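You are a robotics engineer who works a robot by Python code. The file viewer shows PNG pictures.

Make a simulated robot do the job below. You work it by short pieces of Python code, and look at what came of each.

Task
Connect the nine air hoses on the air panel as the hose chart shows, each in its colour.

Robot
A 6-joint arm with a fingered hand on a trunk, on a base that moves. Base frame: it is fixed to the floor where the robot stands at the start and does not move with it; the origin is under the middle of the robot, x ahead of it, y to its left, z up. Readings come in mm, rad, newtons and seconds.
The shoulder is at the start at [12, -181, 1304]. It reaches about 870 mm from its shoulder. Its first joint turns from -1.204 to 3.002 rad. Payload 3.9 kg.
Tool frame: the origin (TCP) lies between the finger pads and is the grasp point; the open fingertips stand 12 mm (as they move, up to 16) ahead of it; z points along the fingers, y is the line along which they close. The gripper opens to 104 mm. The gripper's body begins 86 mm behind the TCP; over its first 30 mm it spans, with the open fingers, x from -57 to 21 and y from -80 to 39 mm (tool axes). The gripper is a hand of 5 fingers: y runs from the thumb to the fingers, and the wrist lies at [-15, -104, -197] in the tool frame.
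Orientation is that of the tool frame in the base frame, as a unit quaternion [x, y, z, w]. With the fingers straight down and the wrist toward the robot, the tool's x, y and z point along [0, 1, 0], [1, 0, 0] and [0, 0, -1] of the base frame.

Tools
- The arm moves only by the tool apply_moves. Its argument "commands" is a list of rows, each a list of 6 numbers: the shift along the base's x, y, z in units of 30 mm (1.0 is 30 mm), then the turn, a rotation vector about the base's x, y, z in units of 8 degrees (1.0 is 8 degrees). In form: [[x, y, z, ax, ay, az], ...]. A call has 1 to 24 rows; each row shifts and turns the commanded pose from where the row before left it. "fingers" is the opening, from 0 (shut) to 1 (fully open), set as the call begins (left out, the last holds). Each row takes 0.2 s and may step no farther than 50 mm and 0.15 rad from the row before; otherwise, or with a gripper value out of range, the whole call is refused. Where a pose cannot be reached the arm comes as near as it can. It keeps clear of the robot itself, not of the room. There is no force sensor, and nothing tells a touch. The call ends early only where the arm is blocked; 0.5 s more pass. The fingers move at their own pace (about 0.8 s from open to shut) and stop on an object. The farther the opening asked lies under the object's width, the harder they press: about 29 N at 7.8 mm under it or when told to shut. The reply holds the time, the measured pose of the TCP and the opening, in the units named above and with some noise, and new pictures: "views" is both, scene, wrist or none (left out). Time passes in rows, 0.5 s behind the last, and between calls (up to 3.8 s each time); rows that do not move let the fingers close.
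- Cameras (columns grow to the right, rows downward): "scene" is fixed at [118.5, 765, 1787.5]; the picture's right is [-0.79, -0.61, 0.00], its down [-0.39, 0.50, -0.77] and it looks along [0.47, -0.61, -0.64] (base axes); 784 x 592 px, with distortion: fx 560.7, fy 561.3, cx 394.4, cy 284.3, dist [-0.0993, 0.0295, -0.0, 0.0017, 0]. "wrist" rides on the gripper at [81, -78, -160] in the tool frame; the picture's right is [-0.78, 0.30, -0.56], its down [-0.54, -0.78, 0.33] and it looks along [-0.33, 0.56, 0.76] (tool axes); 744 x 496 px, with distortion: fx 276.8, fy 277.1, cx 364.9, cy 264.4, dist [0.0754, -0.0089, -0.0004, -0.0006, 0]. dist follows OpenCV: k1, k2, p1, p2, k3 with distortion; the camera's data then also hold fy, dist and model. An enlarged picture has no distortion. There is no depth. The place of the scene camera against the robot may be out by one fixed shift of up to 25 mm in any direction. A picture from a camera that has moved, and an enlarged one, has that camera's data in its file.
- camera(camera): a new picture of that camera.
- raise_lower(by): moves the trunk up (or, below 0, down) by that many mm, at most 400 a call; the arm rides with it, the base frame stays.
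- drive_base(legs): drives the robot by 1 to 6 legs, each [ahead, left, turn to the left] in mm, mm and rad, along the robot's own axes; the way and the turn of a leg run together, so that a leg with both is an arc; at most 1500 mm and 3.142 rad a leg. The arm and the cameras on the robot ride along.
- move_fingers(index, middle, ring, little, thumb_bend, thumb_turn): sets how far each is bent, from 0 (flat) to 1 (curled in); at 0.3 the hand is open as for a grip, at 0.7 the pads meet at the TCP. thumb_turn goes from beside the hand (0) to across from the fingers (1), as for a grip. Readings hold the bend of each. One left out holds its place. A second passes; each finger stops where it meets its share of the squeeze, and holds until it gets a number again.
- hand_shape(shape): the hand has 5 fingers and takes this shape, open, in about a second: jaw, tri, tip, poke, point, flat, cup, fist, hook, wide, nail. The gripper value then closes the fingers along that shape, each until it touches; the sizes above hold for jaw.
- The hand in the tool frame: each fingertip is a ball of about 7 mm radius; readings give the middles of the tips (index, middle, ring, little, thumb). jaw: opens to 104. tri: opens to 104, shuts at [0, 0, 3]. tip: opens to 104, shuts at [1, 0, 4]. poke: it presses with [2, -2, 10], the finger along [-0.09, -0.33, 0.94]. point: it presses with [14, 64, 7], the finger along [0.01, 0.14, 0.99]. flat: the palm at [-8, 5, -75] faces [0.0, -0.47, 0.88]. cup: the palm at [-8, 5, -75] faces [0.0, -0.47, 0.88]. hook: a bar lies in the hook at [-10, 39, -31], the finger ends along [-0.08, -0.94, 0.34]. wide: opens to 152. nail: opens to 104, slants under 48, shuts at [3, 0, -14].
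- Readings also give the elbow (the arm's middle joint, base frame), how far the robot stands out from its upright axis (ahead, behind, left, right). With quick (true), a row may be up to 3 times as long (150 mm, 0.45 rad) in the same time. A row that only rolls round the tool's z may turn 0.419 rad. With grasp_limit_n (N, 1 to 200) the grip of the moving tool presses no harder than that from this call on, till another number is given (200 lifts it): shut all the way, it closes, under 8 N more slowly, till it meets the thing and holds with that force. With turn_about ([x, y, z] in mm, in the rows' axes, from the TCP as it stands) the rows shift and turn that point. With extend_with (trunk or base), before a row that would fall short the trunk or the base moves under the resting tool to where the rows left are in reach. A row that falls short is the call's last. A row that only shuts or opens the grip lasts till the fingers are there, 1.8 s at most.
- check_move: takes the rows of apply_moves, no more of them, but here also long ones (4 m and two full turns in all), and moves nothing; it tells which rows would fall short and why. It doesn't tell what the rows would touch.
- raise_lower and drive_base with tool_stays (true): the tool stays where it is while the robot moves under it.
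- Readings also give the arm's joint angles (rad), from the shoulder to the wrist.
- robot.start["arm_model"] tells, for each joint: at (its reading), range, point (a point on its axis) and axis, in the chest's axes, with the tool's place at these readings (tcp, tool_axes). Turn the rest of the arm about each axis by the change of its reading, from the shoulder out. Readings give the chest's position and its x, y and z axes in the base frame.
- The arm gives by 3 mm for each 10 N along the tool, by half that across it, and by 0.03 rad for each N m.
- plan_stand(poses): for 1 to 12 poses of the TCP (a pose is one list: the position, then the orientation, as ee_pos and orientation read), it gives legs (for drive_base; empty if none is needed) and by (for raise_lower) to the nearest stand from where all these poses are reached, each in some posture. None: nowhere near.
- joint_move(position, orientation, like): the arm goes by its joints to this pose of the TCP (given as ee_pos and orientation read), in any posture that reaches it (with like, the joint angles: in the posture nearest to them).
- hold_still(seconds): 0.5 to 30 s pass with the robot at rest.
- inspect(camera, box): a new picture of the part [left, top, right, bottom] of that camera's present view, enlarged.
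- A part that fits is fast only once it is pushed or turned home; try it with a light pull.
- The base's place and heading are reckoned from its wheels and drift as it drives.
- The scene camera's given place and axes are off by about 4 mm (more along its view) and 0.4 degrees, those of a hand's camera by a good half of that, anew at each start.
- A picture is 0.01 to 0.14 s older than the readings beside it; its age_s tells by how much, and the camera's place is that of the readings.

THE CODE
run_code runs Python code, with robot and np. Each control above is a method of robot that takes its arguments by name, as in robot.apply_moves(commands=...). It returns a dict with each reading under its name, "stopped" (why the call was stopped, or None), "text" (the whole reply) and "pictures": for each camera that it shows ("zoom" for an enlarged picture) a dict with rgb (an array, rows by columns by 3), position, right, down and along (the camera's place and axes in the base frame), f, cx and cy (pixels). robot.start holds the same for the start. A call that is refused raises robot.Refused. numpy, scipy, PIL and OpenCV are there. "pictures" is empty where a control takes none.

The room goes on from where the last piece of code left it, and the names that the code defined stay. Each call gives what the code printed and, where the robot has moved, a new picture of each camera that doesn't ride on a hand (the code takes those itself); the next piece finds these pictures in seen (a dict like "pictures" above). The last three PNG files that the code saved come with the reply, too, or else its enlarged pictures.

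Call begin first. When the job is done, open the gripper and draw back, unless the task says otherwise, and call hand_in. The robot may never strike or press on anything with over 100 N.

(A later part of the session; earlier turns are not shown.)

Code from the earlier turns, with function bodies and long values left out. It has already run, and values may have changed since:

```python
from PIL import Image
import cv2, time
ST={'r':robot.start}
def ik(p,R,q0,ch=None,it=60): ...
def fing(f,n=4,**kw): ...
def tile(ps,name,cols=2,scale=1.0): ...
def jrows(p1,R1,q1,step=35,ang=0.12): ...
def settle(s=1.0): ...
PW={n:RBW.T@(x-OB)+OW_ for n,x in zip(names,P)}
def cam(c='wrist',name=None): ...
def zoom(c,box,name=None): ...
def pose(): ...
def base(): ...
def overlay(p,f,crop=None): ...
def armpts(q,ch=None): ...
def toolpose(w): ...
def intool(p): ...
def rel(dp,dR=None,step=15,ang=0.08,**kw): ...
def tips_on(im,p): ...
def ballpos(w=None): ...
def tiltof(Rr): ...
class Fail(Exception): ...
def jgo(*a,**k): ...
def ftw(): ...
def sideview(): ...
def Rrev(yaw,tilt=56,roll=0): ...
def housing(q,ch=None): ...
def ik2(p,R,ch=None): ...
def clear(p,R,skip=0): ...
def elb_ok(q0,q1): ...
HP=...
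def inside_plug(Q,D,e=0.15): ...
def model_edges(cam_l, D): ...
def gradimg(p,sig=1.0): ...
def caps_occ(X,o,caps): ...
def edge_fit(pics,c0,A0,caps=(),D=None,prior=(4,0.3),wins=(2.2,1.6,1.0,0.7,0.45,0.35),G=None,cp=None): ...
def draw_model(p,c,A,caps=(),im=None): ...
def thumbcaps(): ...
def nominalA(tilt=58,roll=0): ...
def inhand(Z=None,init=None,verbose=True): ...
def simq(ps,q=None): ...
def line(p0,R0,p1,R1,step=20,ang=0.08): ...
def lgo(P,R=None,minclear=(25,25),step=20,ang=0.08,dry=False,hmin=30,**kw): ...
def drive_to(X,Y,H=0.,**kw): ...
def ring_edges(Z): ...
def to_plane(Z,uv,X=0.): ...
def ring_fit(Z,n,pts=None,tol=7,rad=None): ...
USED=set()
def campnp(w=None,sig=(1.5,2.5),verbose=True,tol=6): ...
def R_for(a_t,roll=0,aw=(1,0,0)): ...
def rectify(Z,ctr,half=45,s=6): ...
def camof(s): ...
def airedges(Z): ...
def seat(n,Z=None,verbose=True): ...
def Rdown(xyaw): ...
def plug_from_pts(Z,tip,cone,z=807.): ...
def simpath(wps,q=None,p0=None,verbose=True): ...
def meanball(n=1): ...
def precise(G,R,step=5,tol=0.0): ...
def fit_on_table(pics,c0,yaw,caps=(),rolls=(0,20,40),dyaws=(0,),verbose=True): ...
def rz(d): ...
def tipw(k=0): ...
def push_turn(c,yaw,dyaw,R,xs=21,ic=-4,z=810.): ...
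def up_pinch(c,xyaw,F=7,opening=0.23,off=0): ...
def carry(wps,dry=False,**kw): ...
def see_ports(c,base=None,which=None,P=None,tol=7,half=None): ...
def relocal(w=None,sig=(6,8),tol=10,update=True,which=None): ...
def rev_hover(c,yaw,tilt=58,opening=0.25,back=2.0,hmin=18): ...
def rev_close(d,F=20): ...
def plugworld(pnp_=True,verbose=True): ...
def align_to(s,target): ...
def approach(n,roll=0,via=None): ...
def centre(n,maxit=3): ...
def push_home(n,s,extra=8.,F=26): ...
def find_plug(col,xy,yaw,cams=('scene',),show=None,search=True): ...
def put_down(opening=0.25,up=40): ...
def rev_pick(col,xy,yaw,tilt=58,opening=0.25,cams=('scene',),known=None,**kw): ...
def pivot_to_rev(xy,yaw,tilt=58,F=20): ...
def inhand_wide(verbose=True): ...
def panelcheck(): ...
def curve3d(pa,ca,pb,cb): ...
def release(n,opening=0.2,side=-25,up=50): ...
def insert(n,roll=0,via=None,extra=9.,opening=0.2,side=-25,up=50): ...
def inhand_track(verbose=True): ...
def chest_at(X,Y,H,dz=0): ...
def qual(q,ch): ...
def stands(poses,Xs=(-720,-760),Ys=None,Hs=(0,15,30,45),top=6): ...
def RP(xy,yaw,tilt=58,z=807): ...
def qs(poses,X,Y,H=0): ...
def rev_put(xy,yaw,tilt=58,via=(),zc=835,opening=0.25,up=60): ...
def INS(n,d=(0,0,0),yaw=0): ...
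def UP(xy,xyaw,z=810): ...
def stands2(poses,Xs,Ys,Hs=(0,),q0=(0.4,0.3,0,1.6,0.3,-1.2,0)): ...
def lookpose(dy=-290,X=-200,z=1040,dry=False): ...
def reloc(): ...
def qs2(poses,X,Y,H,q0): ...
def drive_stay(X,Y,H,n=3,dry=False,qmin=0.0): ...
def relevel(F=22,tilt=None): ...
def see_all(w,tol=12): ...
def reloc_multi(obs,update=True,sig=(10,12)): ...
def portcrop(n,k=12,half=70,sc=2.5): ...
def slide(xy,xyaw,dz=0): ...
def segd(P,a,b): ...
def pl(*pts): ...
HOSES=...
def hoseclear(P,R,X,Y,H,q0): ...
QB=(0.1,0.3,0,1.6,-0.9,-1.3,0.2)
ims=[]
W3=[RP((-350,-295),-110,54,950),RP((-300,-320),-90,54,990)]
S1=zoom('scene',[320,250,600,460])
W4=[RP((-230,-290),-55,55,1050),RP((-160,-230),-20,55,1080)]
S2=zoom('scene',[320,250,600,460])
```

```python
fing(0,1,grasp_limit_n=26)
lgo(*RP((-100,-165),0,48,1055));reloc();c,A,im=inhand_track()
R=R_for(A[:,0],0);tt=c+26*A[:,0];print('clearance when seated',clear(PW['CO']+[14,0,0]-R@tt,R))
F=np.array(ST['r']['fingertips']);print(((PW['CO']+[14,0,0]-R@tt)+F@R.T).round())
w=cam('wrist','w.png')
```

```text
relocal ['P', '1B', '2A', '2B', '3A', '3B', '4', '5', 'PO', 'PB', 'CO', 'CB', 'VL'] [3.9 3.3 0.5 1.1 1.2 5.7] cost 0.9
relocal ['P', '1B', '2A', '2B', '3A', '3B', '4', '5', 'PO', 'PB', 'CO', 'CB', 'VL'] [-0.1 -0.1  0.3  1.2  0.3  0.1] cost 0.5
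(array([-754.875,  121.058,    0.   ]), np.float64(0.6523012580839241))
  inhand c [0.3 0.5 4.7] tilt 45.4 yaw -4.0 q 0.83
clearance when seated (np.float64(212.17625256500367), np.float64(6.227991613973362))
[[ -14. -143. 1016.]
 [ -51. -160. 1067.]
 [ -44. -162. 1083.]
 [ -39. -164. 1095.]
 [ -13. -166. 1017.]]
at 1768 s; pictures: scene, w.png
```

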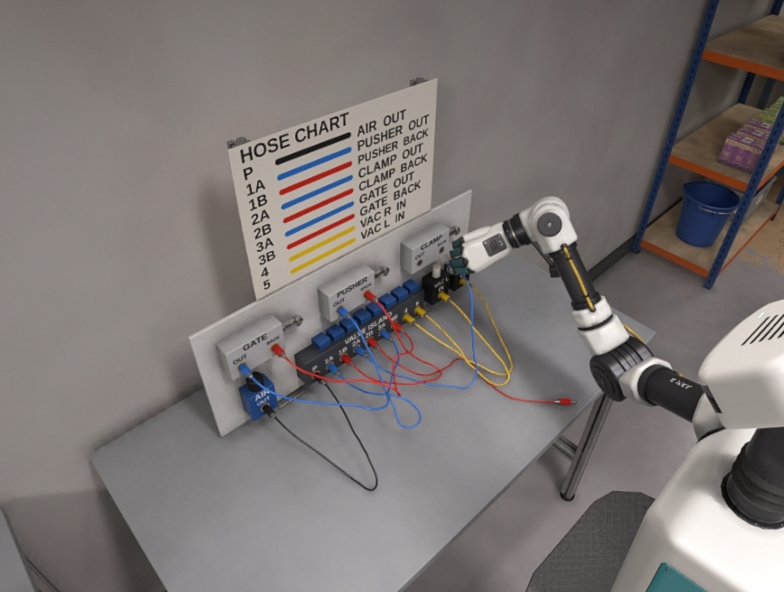

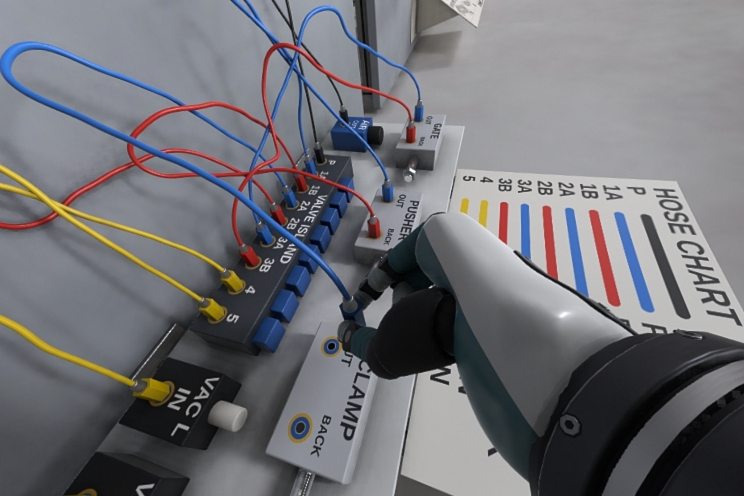

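```python
out=insert('CO',side=-40,up=60);tile(out,'b.png',3)
p,R=pose();lgo(p+[-60,0,30],R)
Z=zoom('scene',[320,230,600,440],'a.png')
```

```text
inhand c [0.4 0.5 4.6] tilt 45.2 yaw -3.5 q 0.83
  pnp {'1A': 0.7, '1B': 0.5, '2A': 0.7, '2B': 0.6, '3A': 0.5, '3B': 0.5, '4': 0.4, '5': 0.5, 'PO': 0.6, 'PB': 0.5, 'CO': 0.7, 'CB': 1.0, 'VL': 0.5} [-0.  -0.6  0.1  1.3  0.4 -1.1] cost 0.9
pre [-22.8  -0.3  23.4] [1.    0.011 0.008]
  inhand c [-0.2  0.4  4.9] tilt 44.3 yaw -1.1 q 0.83
  pnp {'P': 0.5, '1A': 0.6, '1B': 0.5, '2A': 0.7, '2B': 0.6, '3A': 0.7, '3B': 0.5, '4': 0.4, '5': 0.5, 'PO': 0.6, 'PB': 0.5, 'CB': 1.0, 'VL': 0.4} [ 0.5 -0.2  0.   1.7  1.2  0.1] cost 13.3
at6 [-5.5  0.9  1.4] [0.999 0.045 0.017]
  inhand c [-0.1  0.6  4.9] tilt 44.3 yaw -1.4 q 0.82
  pnp {'P': 0.5, '1A': 0.6, '1B': 0.5, '2A': 0.7, '2B': 0.6, '3A': 0.7, '3B': 0.5, '4': 0.5, '5': 0.5, 'PO': 0.6, 'PB': 0.5, 'CB': 1.0, 'VL': 0.4} [ 1.2 -1.3 -0.   2.  -0.7  0.2] cost 13.6
at6b [-5.6 -0.3 -0.8] [0.999 0.041 0.016]
  inhand c [-0.1  0.6  4.9] tilt 44.3 yaw -1.4 q 0.82
  pnp {'P': 0.5, '1A': 0.6, '1B': 0.5, '2A': 0.7, '2B': 0.6, '3A': 0.7, '3B': 0.5, '4': 0.5, '5': 0.5, 'PO': 0.6, 'PB': 0.5, 'CB': 1.0, 'VL': 0.4} [ 1.2 -1.3 -0.   2.  -0.6  0.2] cost 13.7
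 centre [-5.6 -0.4 -0.7] [0.999 0.039 0.016]
  inhand c [-0.1  0.6  4.9] tilt 44.3 yaw -1.3 q 0.84
  pnp {'P': 0.5, '1A': 0.7, '1B': 0.5, '2A': 0.7, '2B': 0.6, '3A': 0.6, '3B': 0.5, '4': 0.5, '5': 0.5, 'PO': 0.6, 'PB': 0.5, 'CB': 1.0, 'VL': 0.5} [ 0.4  0.3 -0.7  0.4 -0.3 -0.1] cost 0.6
 centre [-6.  -0.3  0.2] [ 1.    -0.005 -0.001]
  5.00   3.70   0.60  -0.90  45.00   0.81
 11.00   9.50   1.10  -0.60  45.00   0.80
 17.00  12.10   1.40  -1.30  44.00   0.80
 23.00  14.70   0.40  -1.20  44.00   0.81
 15.50  13.70   0.70  -1.30  44.00   0.79
seat CO gap 0.76 roll 31 pitch -0.2 yaw 1.2 score 2.99
at 1789 s; pictures: scene, b.png, a.png
```

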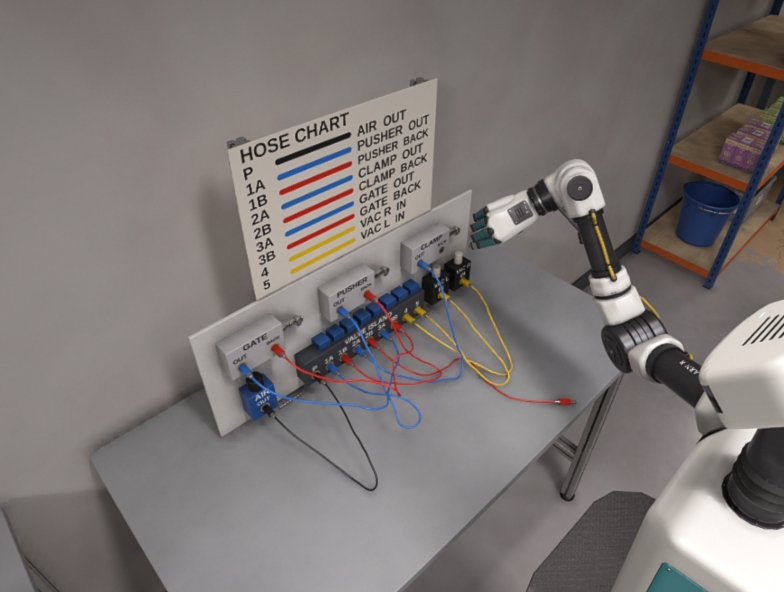

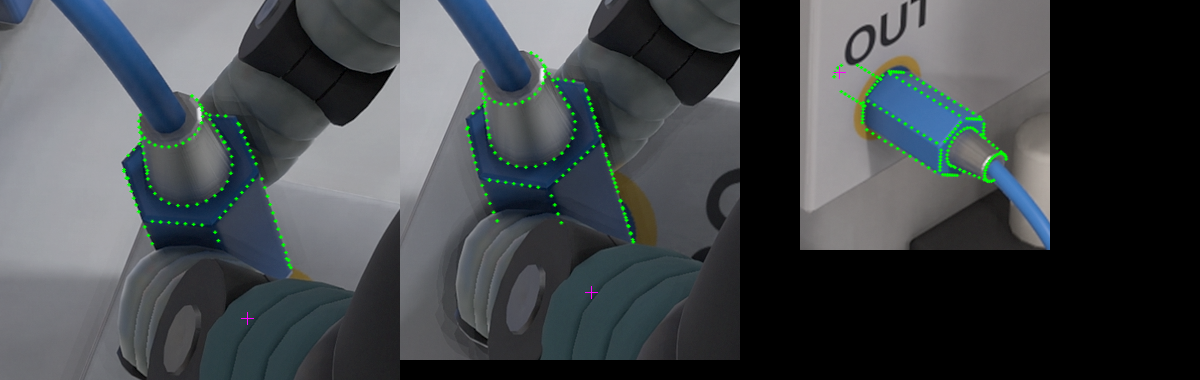

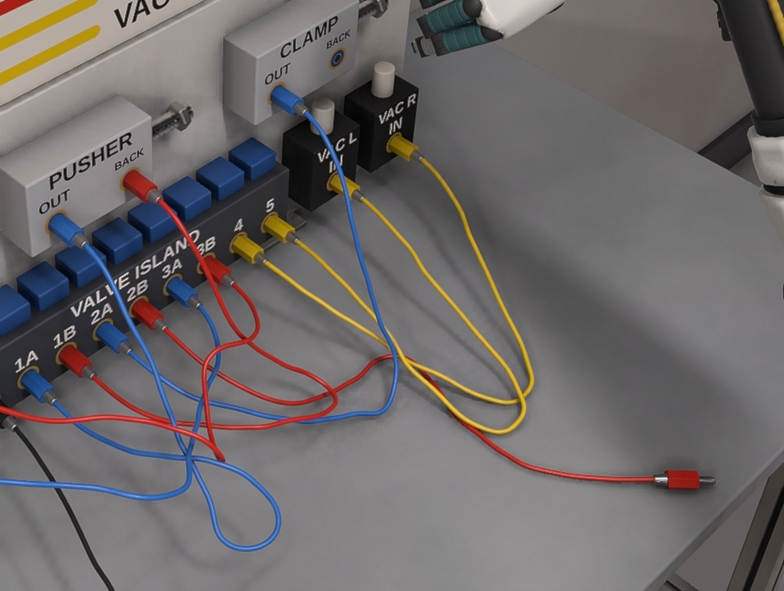

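```python
k3=find_plug('r',(-385,-233),-135);print(k3[:2])
lookpose(dy=-290,z=1120,X=-220);drive_to(-750,300,0);reloc()
P,R=RP(k3[0],k3[1],55,960);q1,ok=ik(P,R,np.array(QB),it=40);print(ok,q1.round(2))
HOSES['b2']=pl([-45,38,875],[-240,-70,850],[-130,-140,990],[-45,-155,1016])
rows,ps=jrows(P,R,q1,35,0.12)
print(min(min(np.linalg.norm(C[:,None]-(p+HP@R_.T)[None],axis=2).min() for C in HOSES.values()) for p,R_ in ps));hoseclear(*RP(k3[0],k3[1],55),*base()[0][:2],0,QB)
jgo(P,R,q1);settle(0.5)
kw_=find_plug('r',k3[0],k3[1],cams=('wrist',));print(kw_[:2])
assert np.linalg.norm(k3[0]-kw_[0])<7
kk=((k3[0]+2*kw_[0])/3,(k3[1]+kw_[1])/2,kw_[2])
out=rev_pick('r',kk[0],kk[1],tilt=55.5,known=kk);tile(out,'a.png',3)
```

```text
plug [-383.478 -237.957  801.169] yaw -136.1 pitch 2.1 score 135/173
(array([-385.426, -232.857,  807.323]), np.float64(-136.09376522111185))
base (array([-746.782,  295.399,    0.   ]), np.float64(0.13663924246618273)) None
relocal ['P', '1A', '1B', '2A', '2B', '3A', 'GO', 'GB', 'PO', 'PB'] [-1.7  0.2 -0.6  2.2  0.9  0.4] cost 1.0
relocal ['P', '1A', '1B', '2A', '2B', '3A', 'GO', 'GB', 'PO', 'PB'] [-0.1 -0.1 -0.7  2.3  0.8  0.1] cost 0.9
(array([-748.669,  295.228,    0.   ]), np.float64(0.16483686929373814))
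True [ 0.37  0.5   0.    1.76 -0.66 -1.92  0.04]
91.40460808223966
wrist [-349.  -98.  909.] housing [-339.   -2.  841.] [-349.  -70.  974.] elbow [-645.   -1.  891.] [ 0.21  0.37  1.47 -0.73 -1.62  0.36]
    black housing 173 forearm 240 hand 230
    blue housing 93 forearm 142 hand 126
    red housing 92 forearm 116 hand 93
    yel housing 118 forearm 126 hand 37
    b2 housing 71 forearm 92 hand 57
plug [-384.527 -232.441  805.451] yaw -134.9 pitch 0.2 score 132/166
(array([-383.858, -230.892,  807.032]), np.float64(-134.912085358838))
plug [-385.458 -232.343  807.685] yaw -134.7 pitch 0.1 score 133/156
 wrist offset [-0.707  0.105  0.772]
ball z 807.5 widths 9.6 8.1
inhand c [-0.118 -1.554  5.401] tilt 54.7 yaw -1.4 tip [-15.138  -2.175  26.614] score 101/112
  inhand c [-0.1 -1.6  5.4] tilt 54.7 yaw -1.4 q 0.90
at 1808 s; pictures: scene, a.png
```

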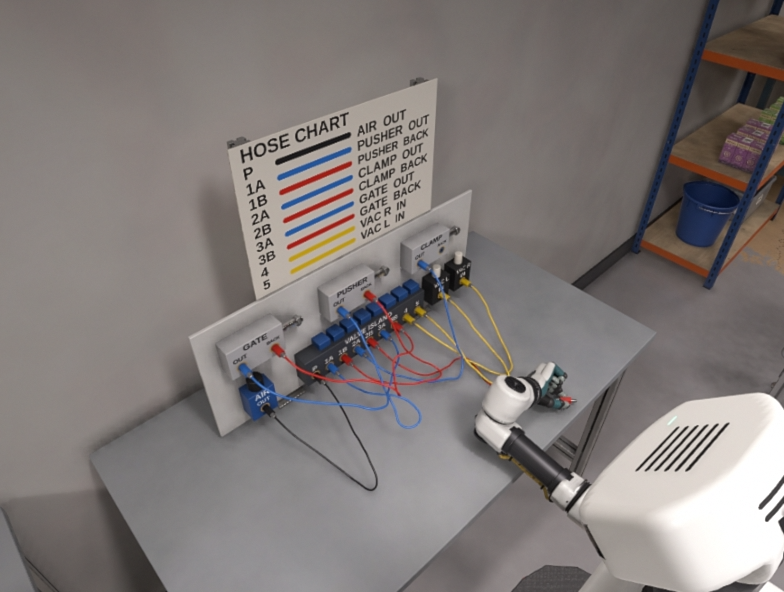

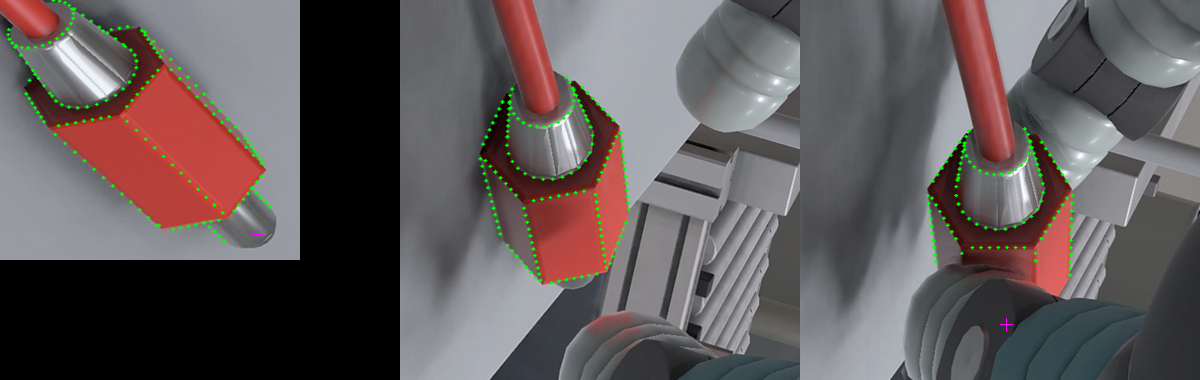

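```python
fing(0,1,grasp_limit_n=24);rel([0,0,20],step=10);ims=[]
for dx,dy in ((-50,30),(-50,10)):
    b,h=base();drive_to(b[0]+dx,b[1]+dy,0);ims.append(zoom('scene',[330,270,610,480])['rgb'])
inhand_track();print(pose()[0]);tile(ims,'a.png',2,0.9)
```

```text
base (array([-795.364,  324.125,    0.   ]), np.float64(0.10754108978065578)) None
base (array([-845.956,  337.106,    0.   ]), np.float64(0.22213264880682052)) None
  inhand c [ 0.3 -0.9  5.4] tilt 55.2 yaw -2.0 q 0.93
[-483.382 -186.686  837.9  ]
at 1814 s; pictures: scene, a.png
```

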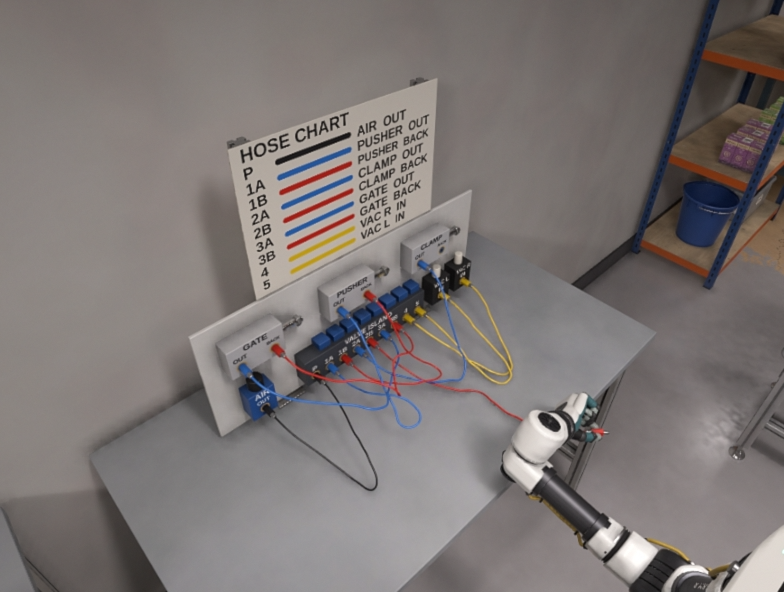

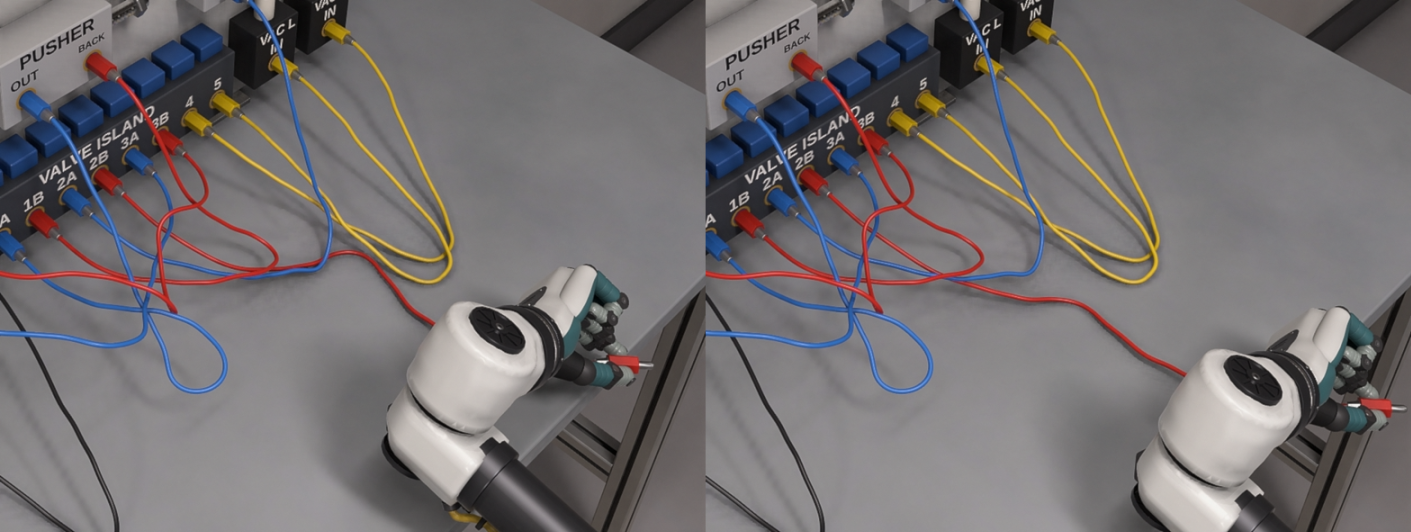

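```python
carry([RP((-430,-220),-122,55,910)])
drive_stay(-790,230,0,n=1)
carry([RP((-350,-270),-105,55,950),RP((-295,-300),-85,55,990)]);S1=zoom('scene',[320,250,600,460]);inhand_track()
drive_stay(-760,110,0,n=1)
carry([RP((-225,-300),-50,55,1040)])
drive_stay(-750,30,0,n=1)
carry([RP((-155,-270),-18,53,1060),RP((-100,-238),0,51,1055)]);S2=zoom('scene',[320,220,600,430]);reloc();inhand_track()
tile([S1['rgb'],S2['rgb']],'a.png',2,0.9);w=cam('wrist','w.png')
```

```text
base (array([-792.648,  230.666,    0.   ]), np.float64(0.10754108978065578)) None tool moved [ 0.   1.  -0.4] [ 0.2   0.21  0.    1.94 -0.88 -1.7  -0.08]
  inhand c [-0.  -0.2  5.9] tilt 53.6 yaw -2.6 q 0.91
base (array([-759.533,  103.077,    0.   ]), np.float64(0.16483686929373814)) None tool moved [0.3 1.1 1.5] [ 0.35  0.17  0.    2.13 -0.52 -1.53 -0.62]
base (array([-754.566,   32.237,    0.   ]), np.float64(0.16483686929373814)) None tool moved [ 0.9 -0.3  1.1] [ 0.46  0.25  0.    2.28  0.07 -1.58 -0.95]
relocal ['1A', '1B', '2A', '2B', '3B', '4', '5', 'PO', 'PB', 'CB', 'VL', 'VR'] [0.4 2.8 1.7 2.  1.2 1.7] cost 1.5
relocal ['1A', '1B', '2A', '2B', '3B', '4', '5', 'PO', 'PB', 'CB', 'VL', 'VR'] [-0.   0.   1.6  2.   1.   0.1] cost 1.3
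(array([-754.75 ,   34.287,    0.   ]), np.float64(0.27151820063716536))
  inhand c [-0.4 -0.5  5.5] tilt 51.0 yaw -3.2 q 0.88
at 1833 s; pictures: scene, a.png, w.png
```

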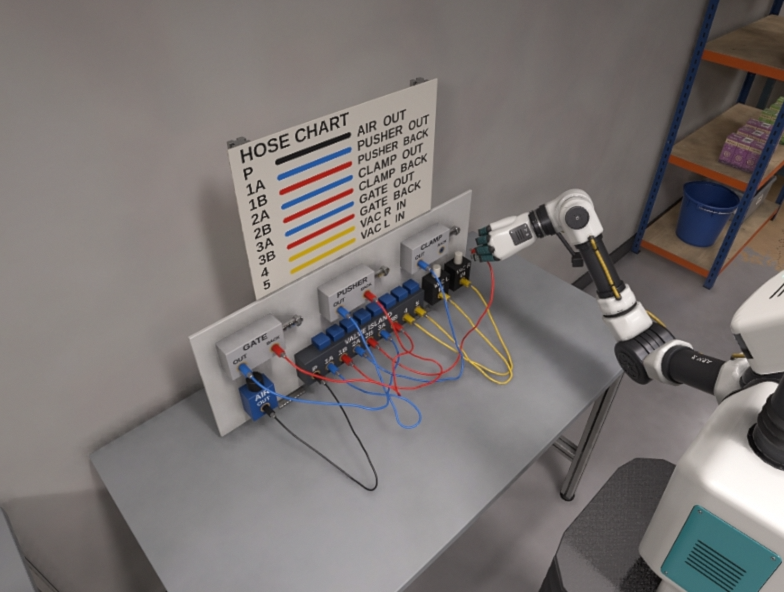

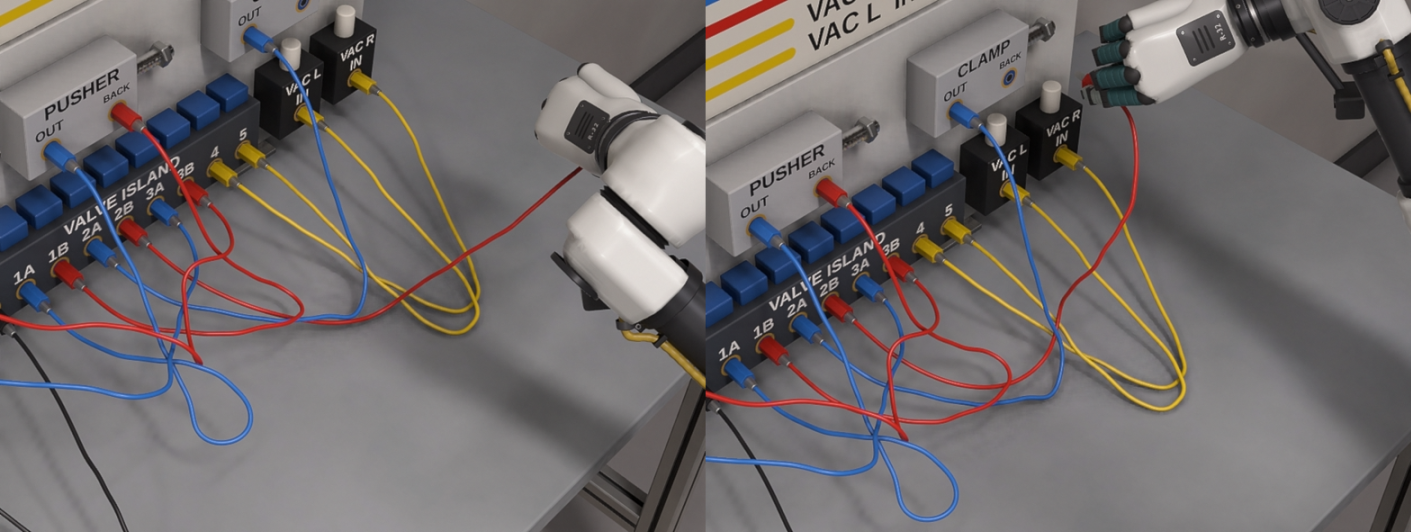

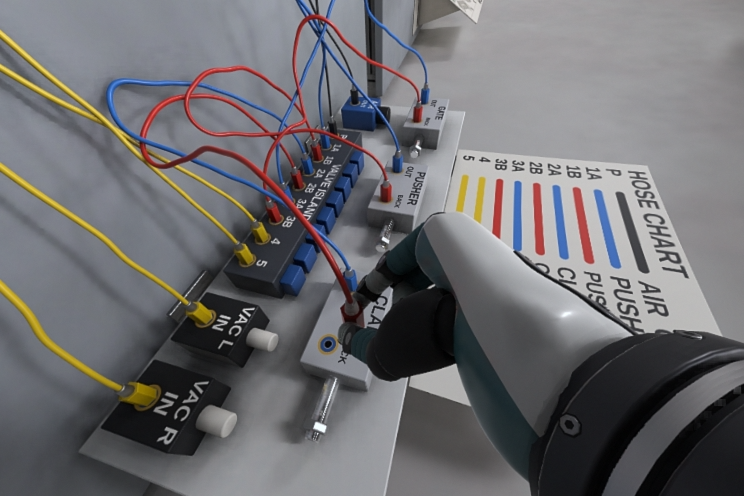

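```python
out=insert('CB',side=-50,up=60);tile(out,'b.png',3)
p,R=pose();lgo(p+[-70,-20,30],R)
Z=zoom('scene',[190,220,530,500],'a.png')
```

```text
inhand c [-0.  -0.5  5.6] tilt 51.8 yaw -3.8 q 0.88
  pnp {'P': 0.4, '1A': 0.6, '1B': 0.5, '2A': 0.7, '2B': 0.4, '3A': 0.7, '3B': 0.6, '4': 0.4, '5': 0.5, 'PO': 0.6, 'PB': 0.5, 'CO': 0.5, 'CB': 0.8, 'VL': 0.5, 'VR': 0.5} [ 0.7 -0.4 -0.2  2.5  0.2  1.7] cost 4.4
pre [-22.7   0.6  21.3] [ 1.    -0.015 -0.012]
  inhand c [ 0.7 -0.4  5.5] tilt 52.5 yaw -7.9 q 0.87
  pnp {'P': 0.4, '1A': 0.5, '1B': 0.5, '2A': 0.6, '2B': 0.3, '3A': 0.7, '3B': 0.6, '4': 0.4, '5': 0.5, 'PO': 0.4, 'PB': 0.5, 'VL': 0.5, 'VR': 0.5} [ 0.3 -0.2  0.   1.3  0.8 -0.3] cost 0.8
at6 [-6.7 -2.3 -0.8] [ 0.997 -0.071 -0.019]
  inhand c [ 0.5 -0.6  5.6] tilt 52.2 yaw -7.1 q 0.88
  pnp {'P': 0.3, '1A': 0.5, '1B': 0.5, '2A': 0.6, '2B': 0.3, '3A': 0.7, '3B': 0.6, '4': 0.4, '5': 0.5, 'PO': 0.4, 'PB': 0.5, 'VL': 0.5, 'VR': 0.5} [0.6 1.3 1.1 0.5 0.8 0.8] cost 5.2
at6b [-6.2  0.2  0.3] [ 0.998 -0.054 -0.014]
  inhand c [ 0.5 -0.6  5.6] tilt 52.2 yaw -7.0 q 0.88
  pnp {'P': 0.3, '1A': 0.5, '1B': 0.5, '2A': 0.6, '2B': 0.3, '3A': 0.7, '3B': 0.6, '4': 0.4, '5': 0.5, 'PO': 0.4, 'PB': 0.5, 'VL': 0.5, 'VR': 0.5} [0.6 1.2 1.1 0.5 0.8 0.8] cost 5.2
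 centre [-6.1  0.2  0.3] [ 0.998 -0.054 -0.013]
  inhand c [-0.3 -0.5  5.5] tilt 51.9 yaw -2.8 q 0.92
  pnp {'P': 0.3, '1A': 0.5, '1B': 0.4, '2A': 0.4, '3A': 0.7, '3B': 0.6, '4': 0.4, '5': 0.5, 'PO': 0.4, 'PB': 0.5, 'VL': 0.5, 'VR': 0.4} [1.2 0.4 0.5 1.1 0.5 1.1] cost 5.7
 centre [-5.7  2.2  0.3] [0.997 0.078 0.009]
  inhand c [-0.3 -0.5  5.5] tilt 51.9 yaw -2.7 q 0.91
  pnp {'P': 0.3, '1A': 0.5, '1B': 0.5, '2A': 0.6, '3A': 0.7, '3B': 0.6, '4': 0.4, '5': 0.5, 'PO': 0.4, 'PB': 0.5, 'VL': 0.5, 'VR': 0.5} [1.4 1.4 0.3 0.9 1.1 0.7] cost 5.4
 centre [-5.9 -0.6  0.4] [ 1.    -0.004  0.004]
  inhand c [-0.3 -0.5  5.6] tilt 51.8 yaw -2.9 q 0.91
  pnp {'P': 0.4, '1A': 0.5, '1B': 0.5, '2A': 0.6, '3A': 0.7, '3B': 0.6, '4': 0.4, '5': 0.5, 'PO': 0.4, 'PB': 0.5, 'VL': 0.5, 'VR': 0.5} [ 0.5 -0.3  0.3  0.4  2.   1.1] cost 5.6
  5.00   2.30  -1.30  -0.50  53.00   0.88
 11.00   7.00  -0.00  -0.30  53.00   0.81
 17.00   9.50  -0.50  -0.90  52.00   0.79
 23.00  13.10  -0.30  -0.70  52.00   0.79
 15.50  14.80  -0.50  -0.30  53.00   0.85
seat CB gap 0.47 roll 30 pitch 0.5 yaw 3.9 score 3.45
at 1857 s; pictures: scene, b.png, a.png
```

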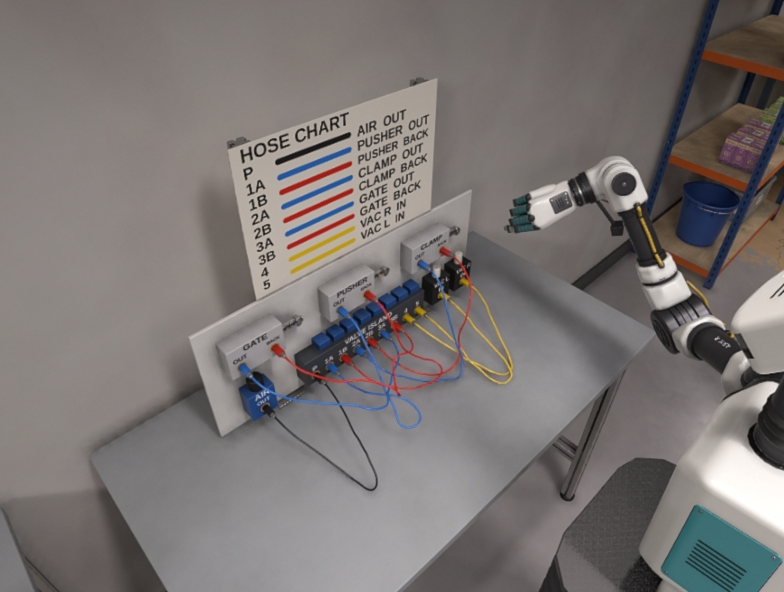

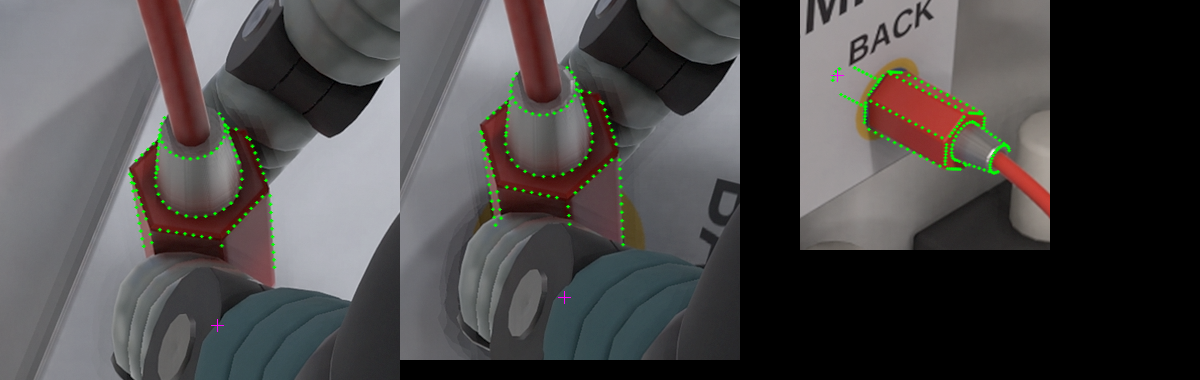

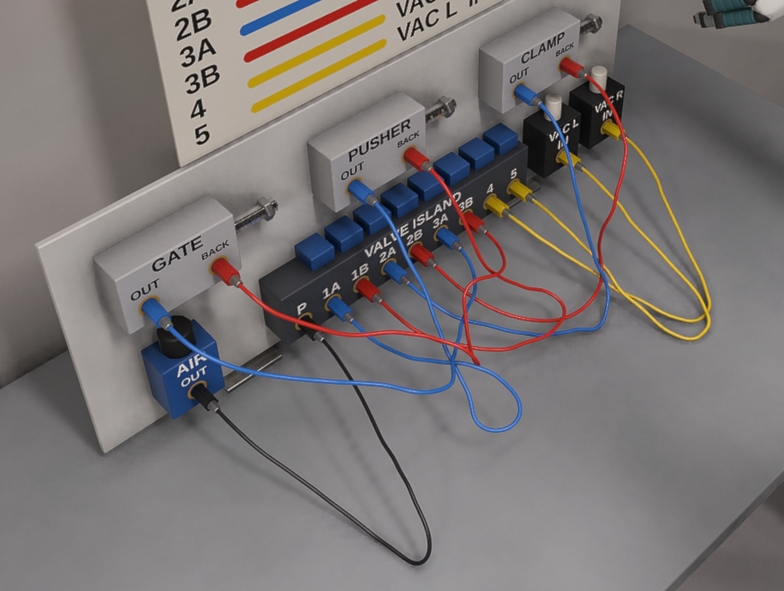

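```python
order=['P','AIR','1A','PO','1B','PB','2A','CO','2B','CB','3A','GO','3B','GB','4','VR','5','VL'];ims=[]
for n in order:
    g,_=seat(n);im=portcrop(n,half=90,sc=1.4).copy();cv2.putText(im,n,(5,245),0,0.8,(255,255,255),2);ims.append(im)
tile(ims,'a.png',6)
Z=zoom('scene',[215,75,455,305],'b.png')
print(sorted(USED),len(USED))
```

```text
seat P gap 0.92 roll 22 pitch -0.2 yaw 0.7 score 3.00
seat AIR gap 1.01 roll 17 pitch -0.7 yaw 3.3 score 3.55
seat 1A gap 0.75 roll 22 pitch -1.3 yaw 1.1 score 2.94
seat PO gap 0.67 roll 22 pitch -0.7 yaw 2.2 score 2.79
seat 1B gap 0.89 roll 21 pitch -0.9 yaw 1.8 score 3.17
seat PB gap 0.73 roll 28 pitch -0.4 yaw 1.9 score 3.59
seat 2A gap 0.59 roll 19 pitch -1.5 yaw 2.3 score 2.79
seat CO gap 0.75 roll 31 pitch -0.5 yaw 1.5 score 3.20
seat 2B gap 0.37 roll 27 pitch -1.5 yaw 2.1 score 3.10
seat CB gap 0.52 roll 31 pitch 0.4 yaw 3.7 score 3.56
seat 3A gap 0.80 roll 29 pitch -0.4 yaw 0.9 score 2.87
seat GO gap 0.53 roll 28 pitch -1.1 yaw 1.5 score 3.53
seat 3B gap 1.70 roll 25 pitch 0.7 yaw 0.4 score 2.80
seat GB gap 0.94 roll 28 pitch 0.4 yaw 2.2 score 4.00
seat 4 gap 0.90 roll 29 pitch -0.4 yaw 1.7 score 3.33
seat VR gap 2.22 roll 21 pitch 4.2 yaw -1.7 score 2.84
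seat 5 gap 1.92 roll 23 pitch 1.7 yaw 0.4 score 3.43
seat VL gap 1.75 roll 17 pitch -0.7 yaw 1.5 score 3.26
['1A', '1B', '2A', '2B', '3A', '3B', '4', '5', 'AIR', 'CB', 'CO', 'GB', 'GO', 'P', 'PB', 'PO', 'VL', 'VR'] 18
at 1857 s; pictures: a.png, b.png
```

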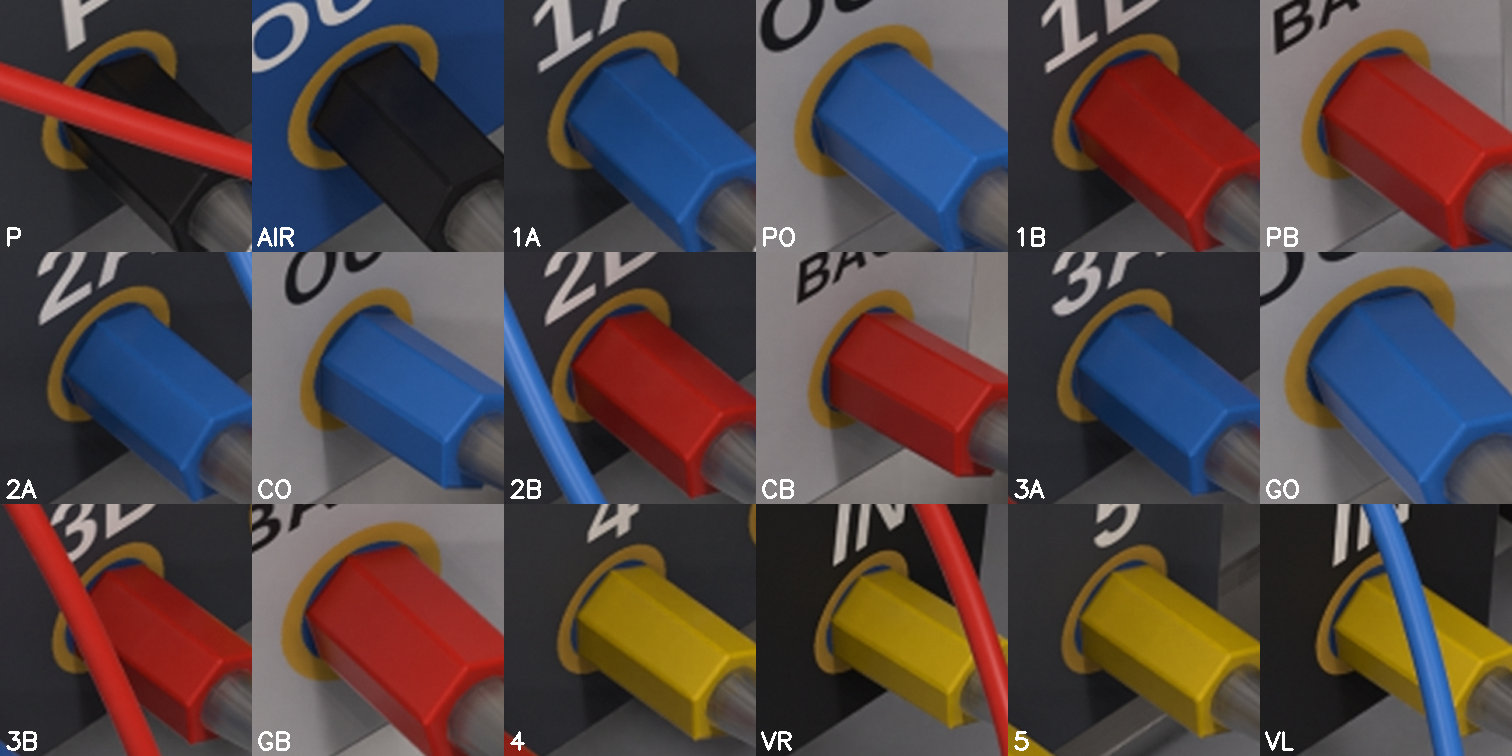

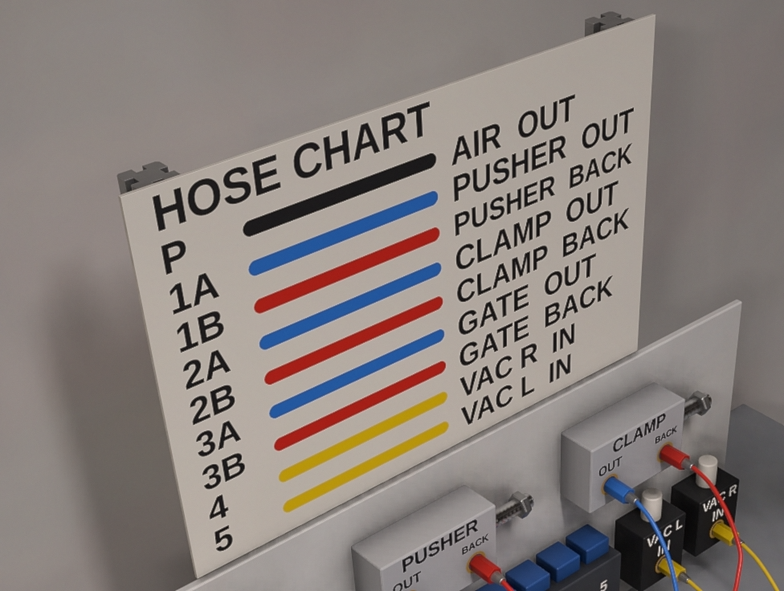

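```python
lgo(*RP((-170,-380),15,58,1060));drive_to(-745,-200,0);print(pose()[0])
P,R=RP((-110,-450),50,58,960)
lgo(P,R,dry=True);lgo(P,R);settle(0.7)
w=cam('wrist','w.png')
```

```text
base (array([-741.022, -199.404,    0.   ]), np.float64(0.3288139801502477)) None
[-162.933 -616.963 1060.4  ]
lgo: ok True jump 0.16 clear [156.45  277.197] housing [221.143  84.058] elbow 1044 q [ 1.17  0.42  0.    0.73  1.4  -1.99 -2.65] every row is in reach
fingertips at the last pose, as now bent (base frame): [[445.0, -376.0, 959.0], [425.0, -415.0, 994.0], [428.0, -416.0, 1012.0], [429.0, -417.0, 1026.0], [465.0, -406.0, 960.0]]
at 1865 s; pictures: scene, w.png
```

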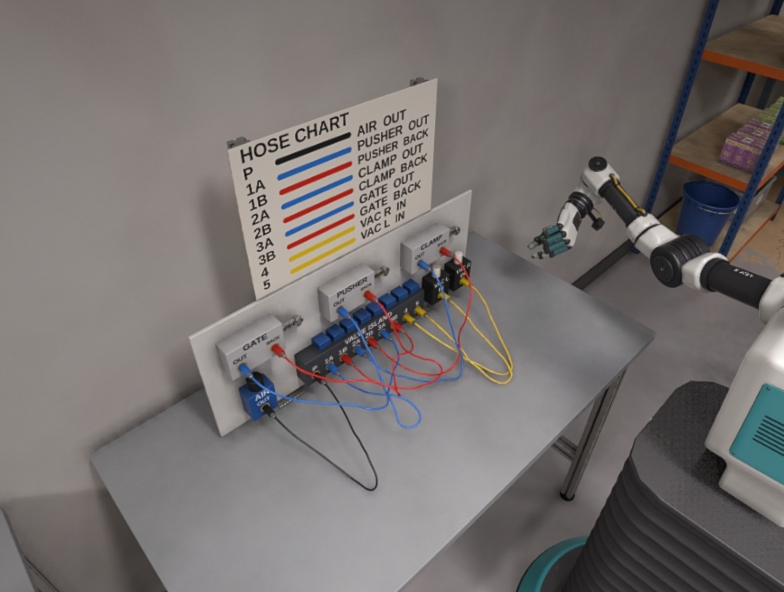

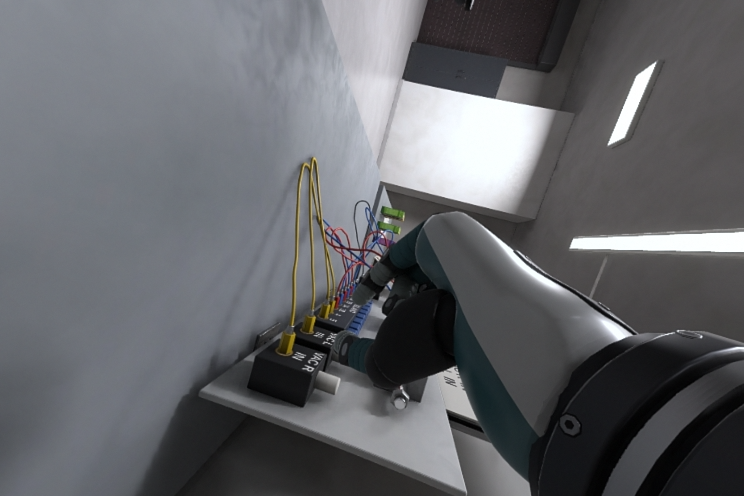

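```python
Z=zoom('wrist',[262,282,376,358]);im=np.rot90(Z['rgb'],1);Image.fromarray(cv2.resize(np.ascontiguousarray(im),None,fx=1.5,fy=1.5,interpolation=cv2.INTER_CUBIC)).save('a.png')
```

```text
at 1865 s; pictures: a.png
```

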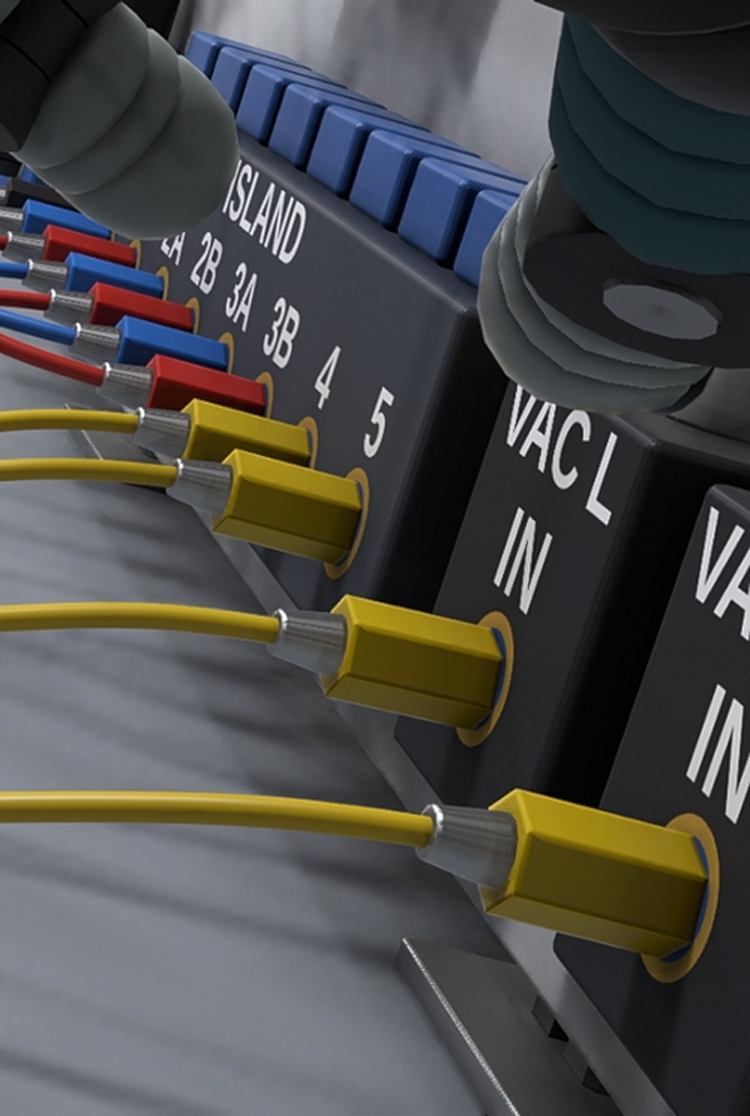

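```python
lgo(*RP((-170,-480),30,58,1030))
b,h=base();drive_to(b[0]-250,b[1],0)
lookpose(dy=-290,z=1100,X=-220);r=fing(1.0,5);r=settle(5);print(pose()[0],r['width'])
print([(n,round(float(seat(n,verbose=False)[0]),1)) for n in order])
Z=zoom('scene',[190,220,530,500],'a.png')
```

```text
base (array([-995.266, -201.211,    0.   ]), np.float64(0.04233508258483585)) None
[-475.932 -489.496 1100.8  ] 96.9
[('P', 0.9), ('AIR', 1.0), ('1A', 0.8), ('PO', 0.7), ('1B', 0.9), ('PB', 0.8), ('2A', 0.7), ('CO', 0.9), ('2B', 0.4), ('CB', 0.5), ('3A', 0.8), ('GO', 0.6), ('3B', 0.6), ('GB', 1.0), ('4', 0.9), ('VR', 2.3), ('5', 1.9), ('VL', 1.8)]
at 1916 s; pictures: scene, a.png
```

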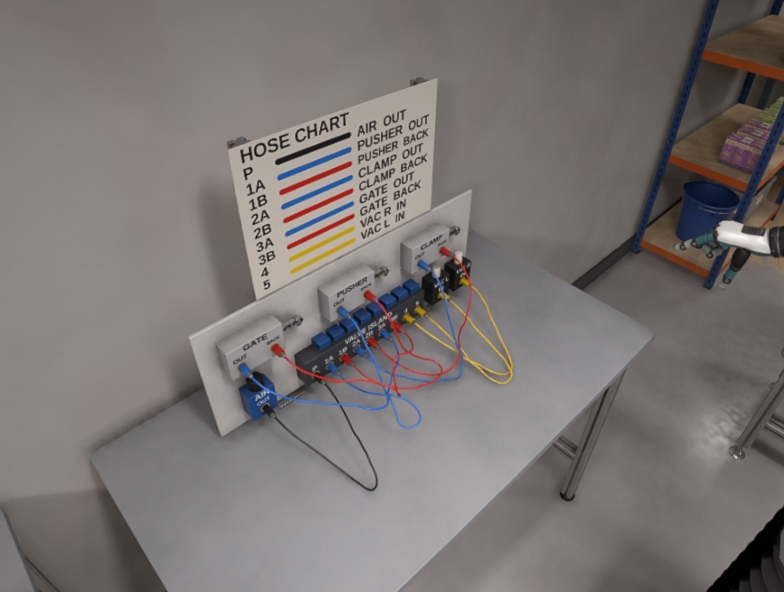

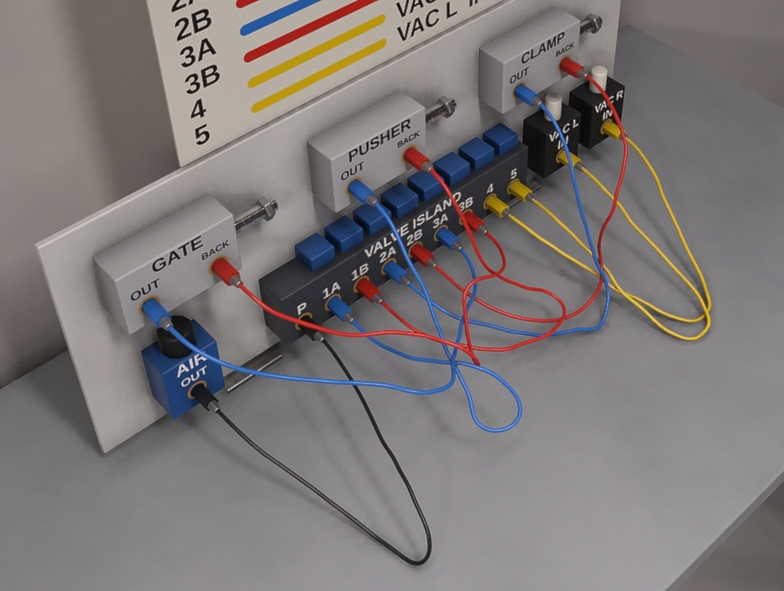

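Request:
hand_in()

```text
Handed in.
```

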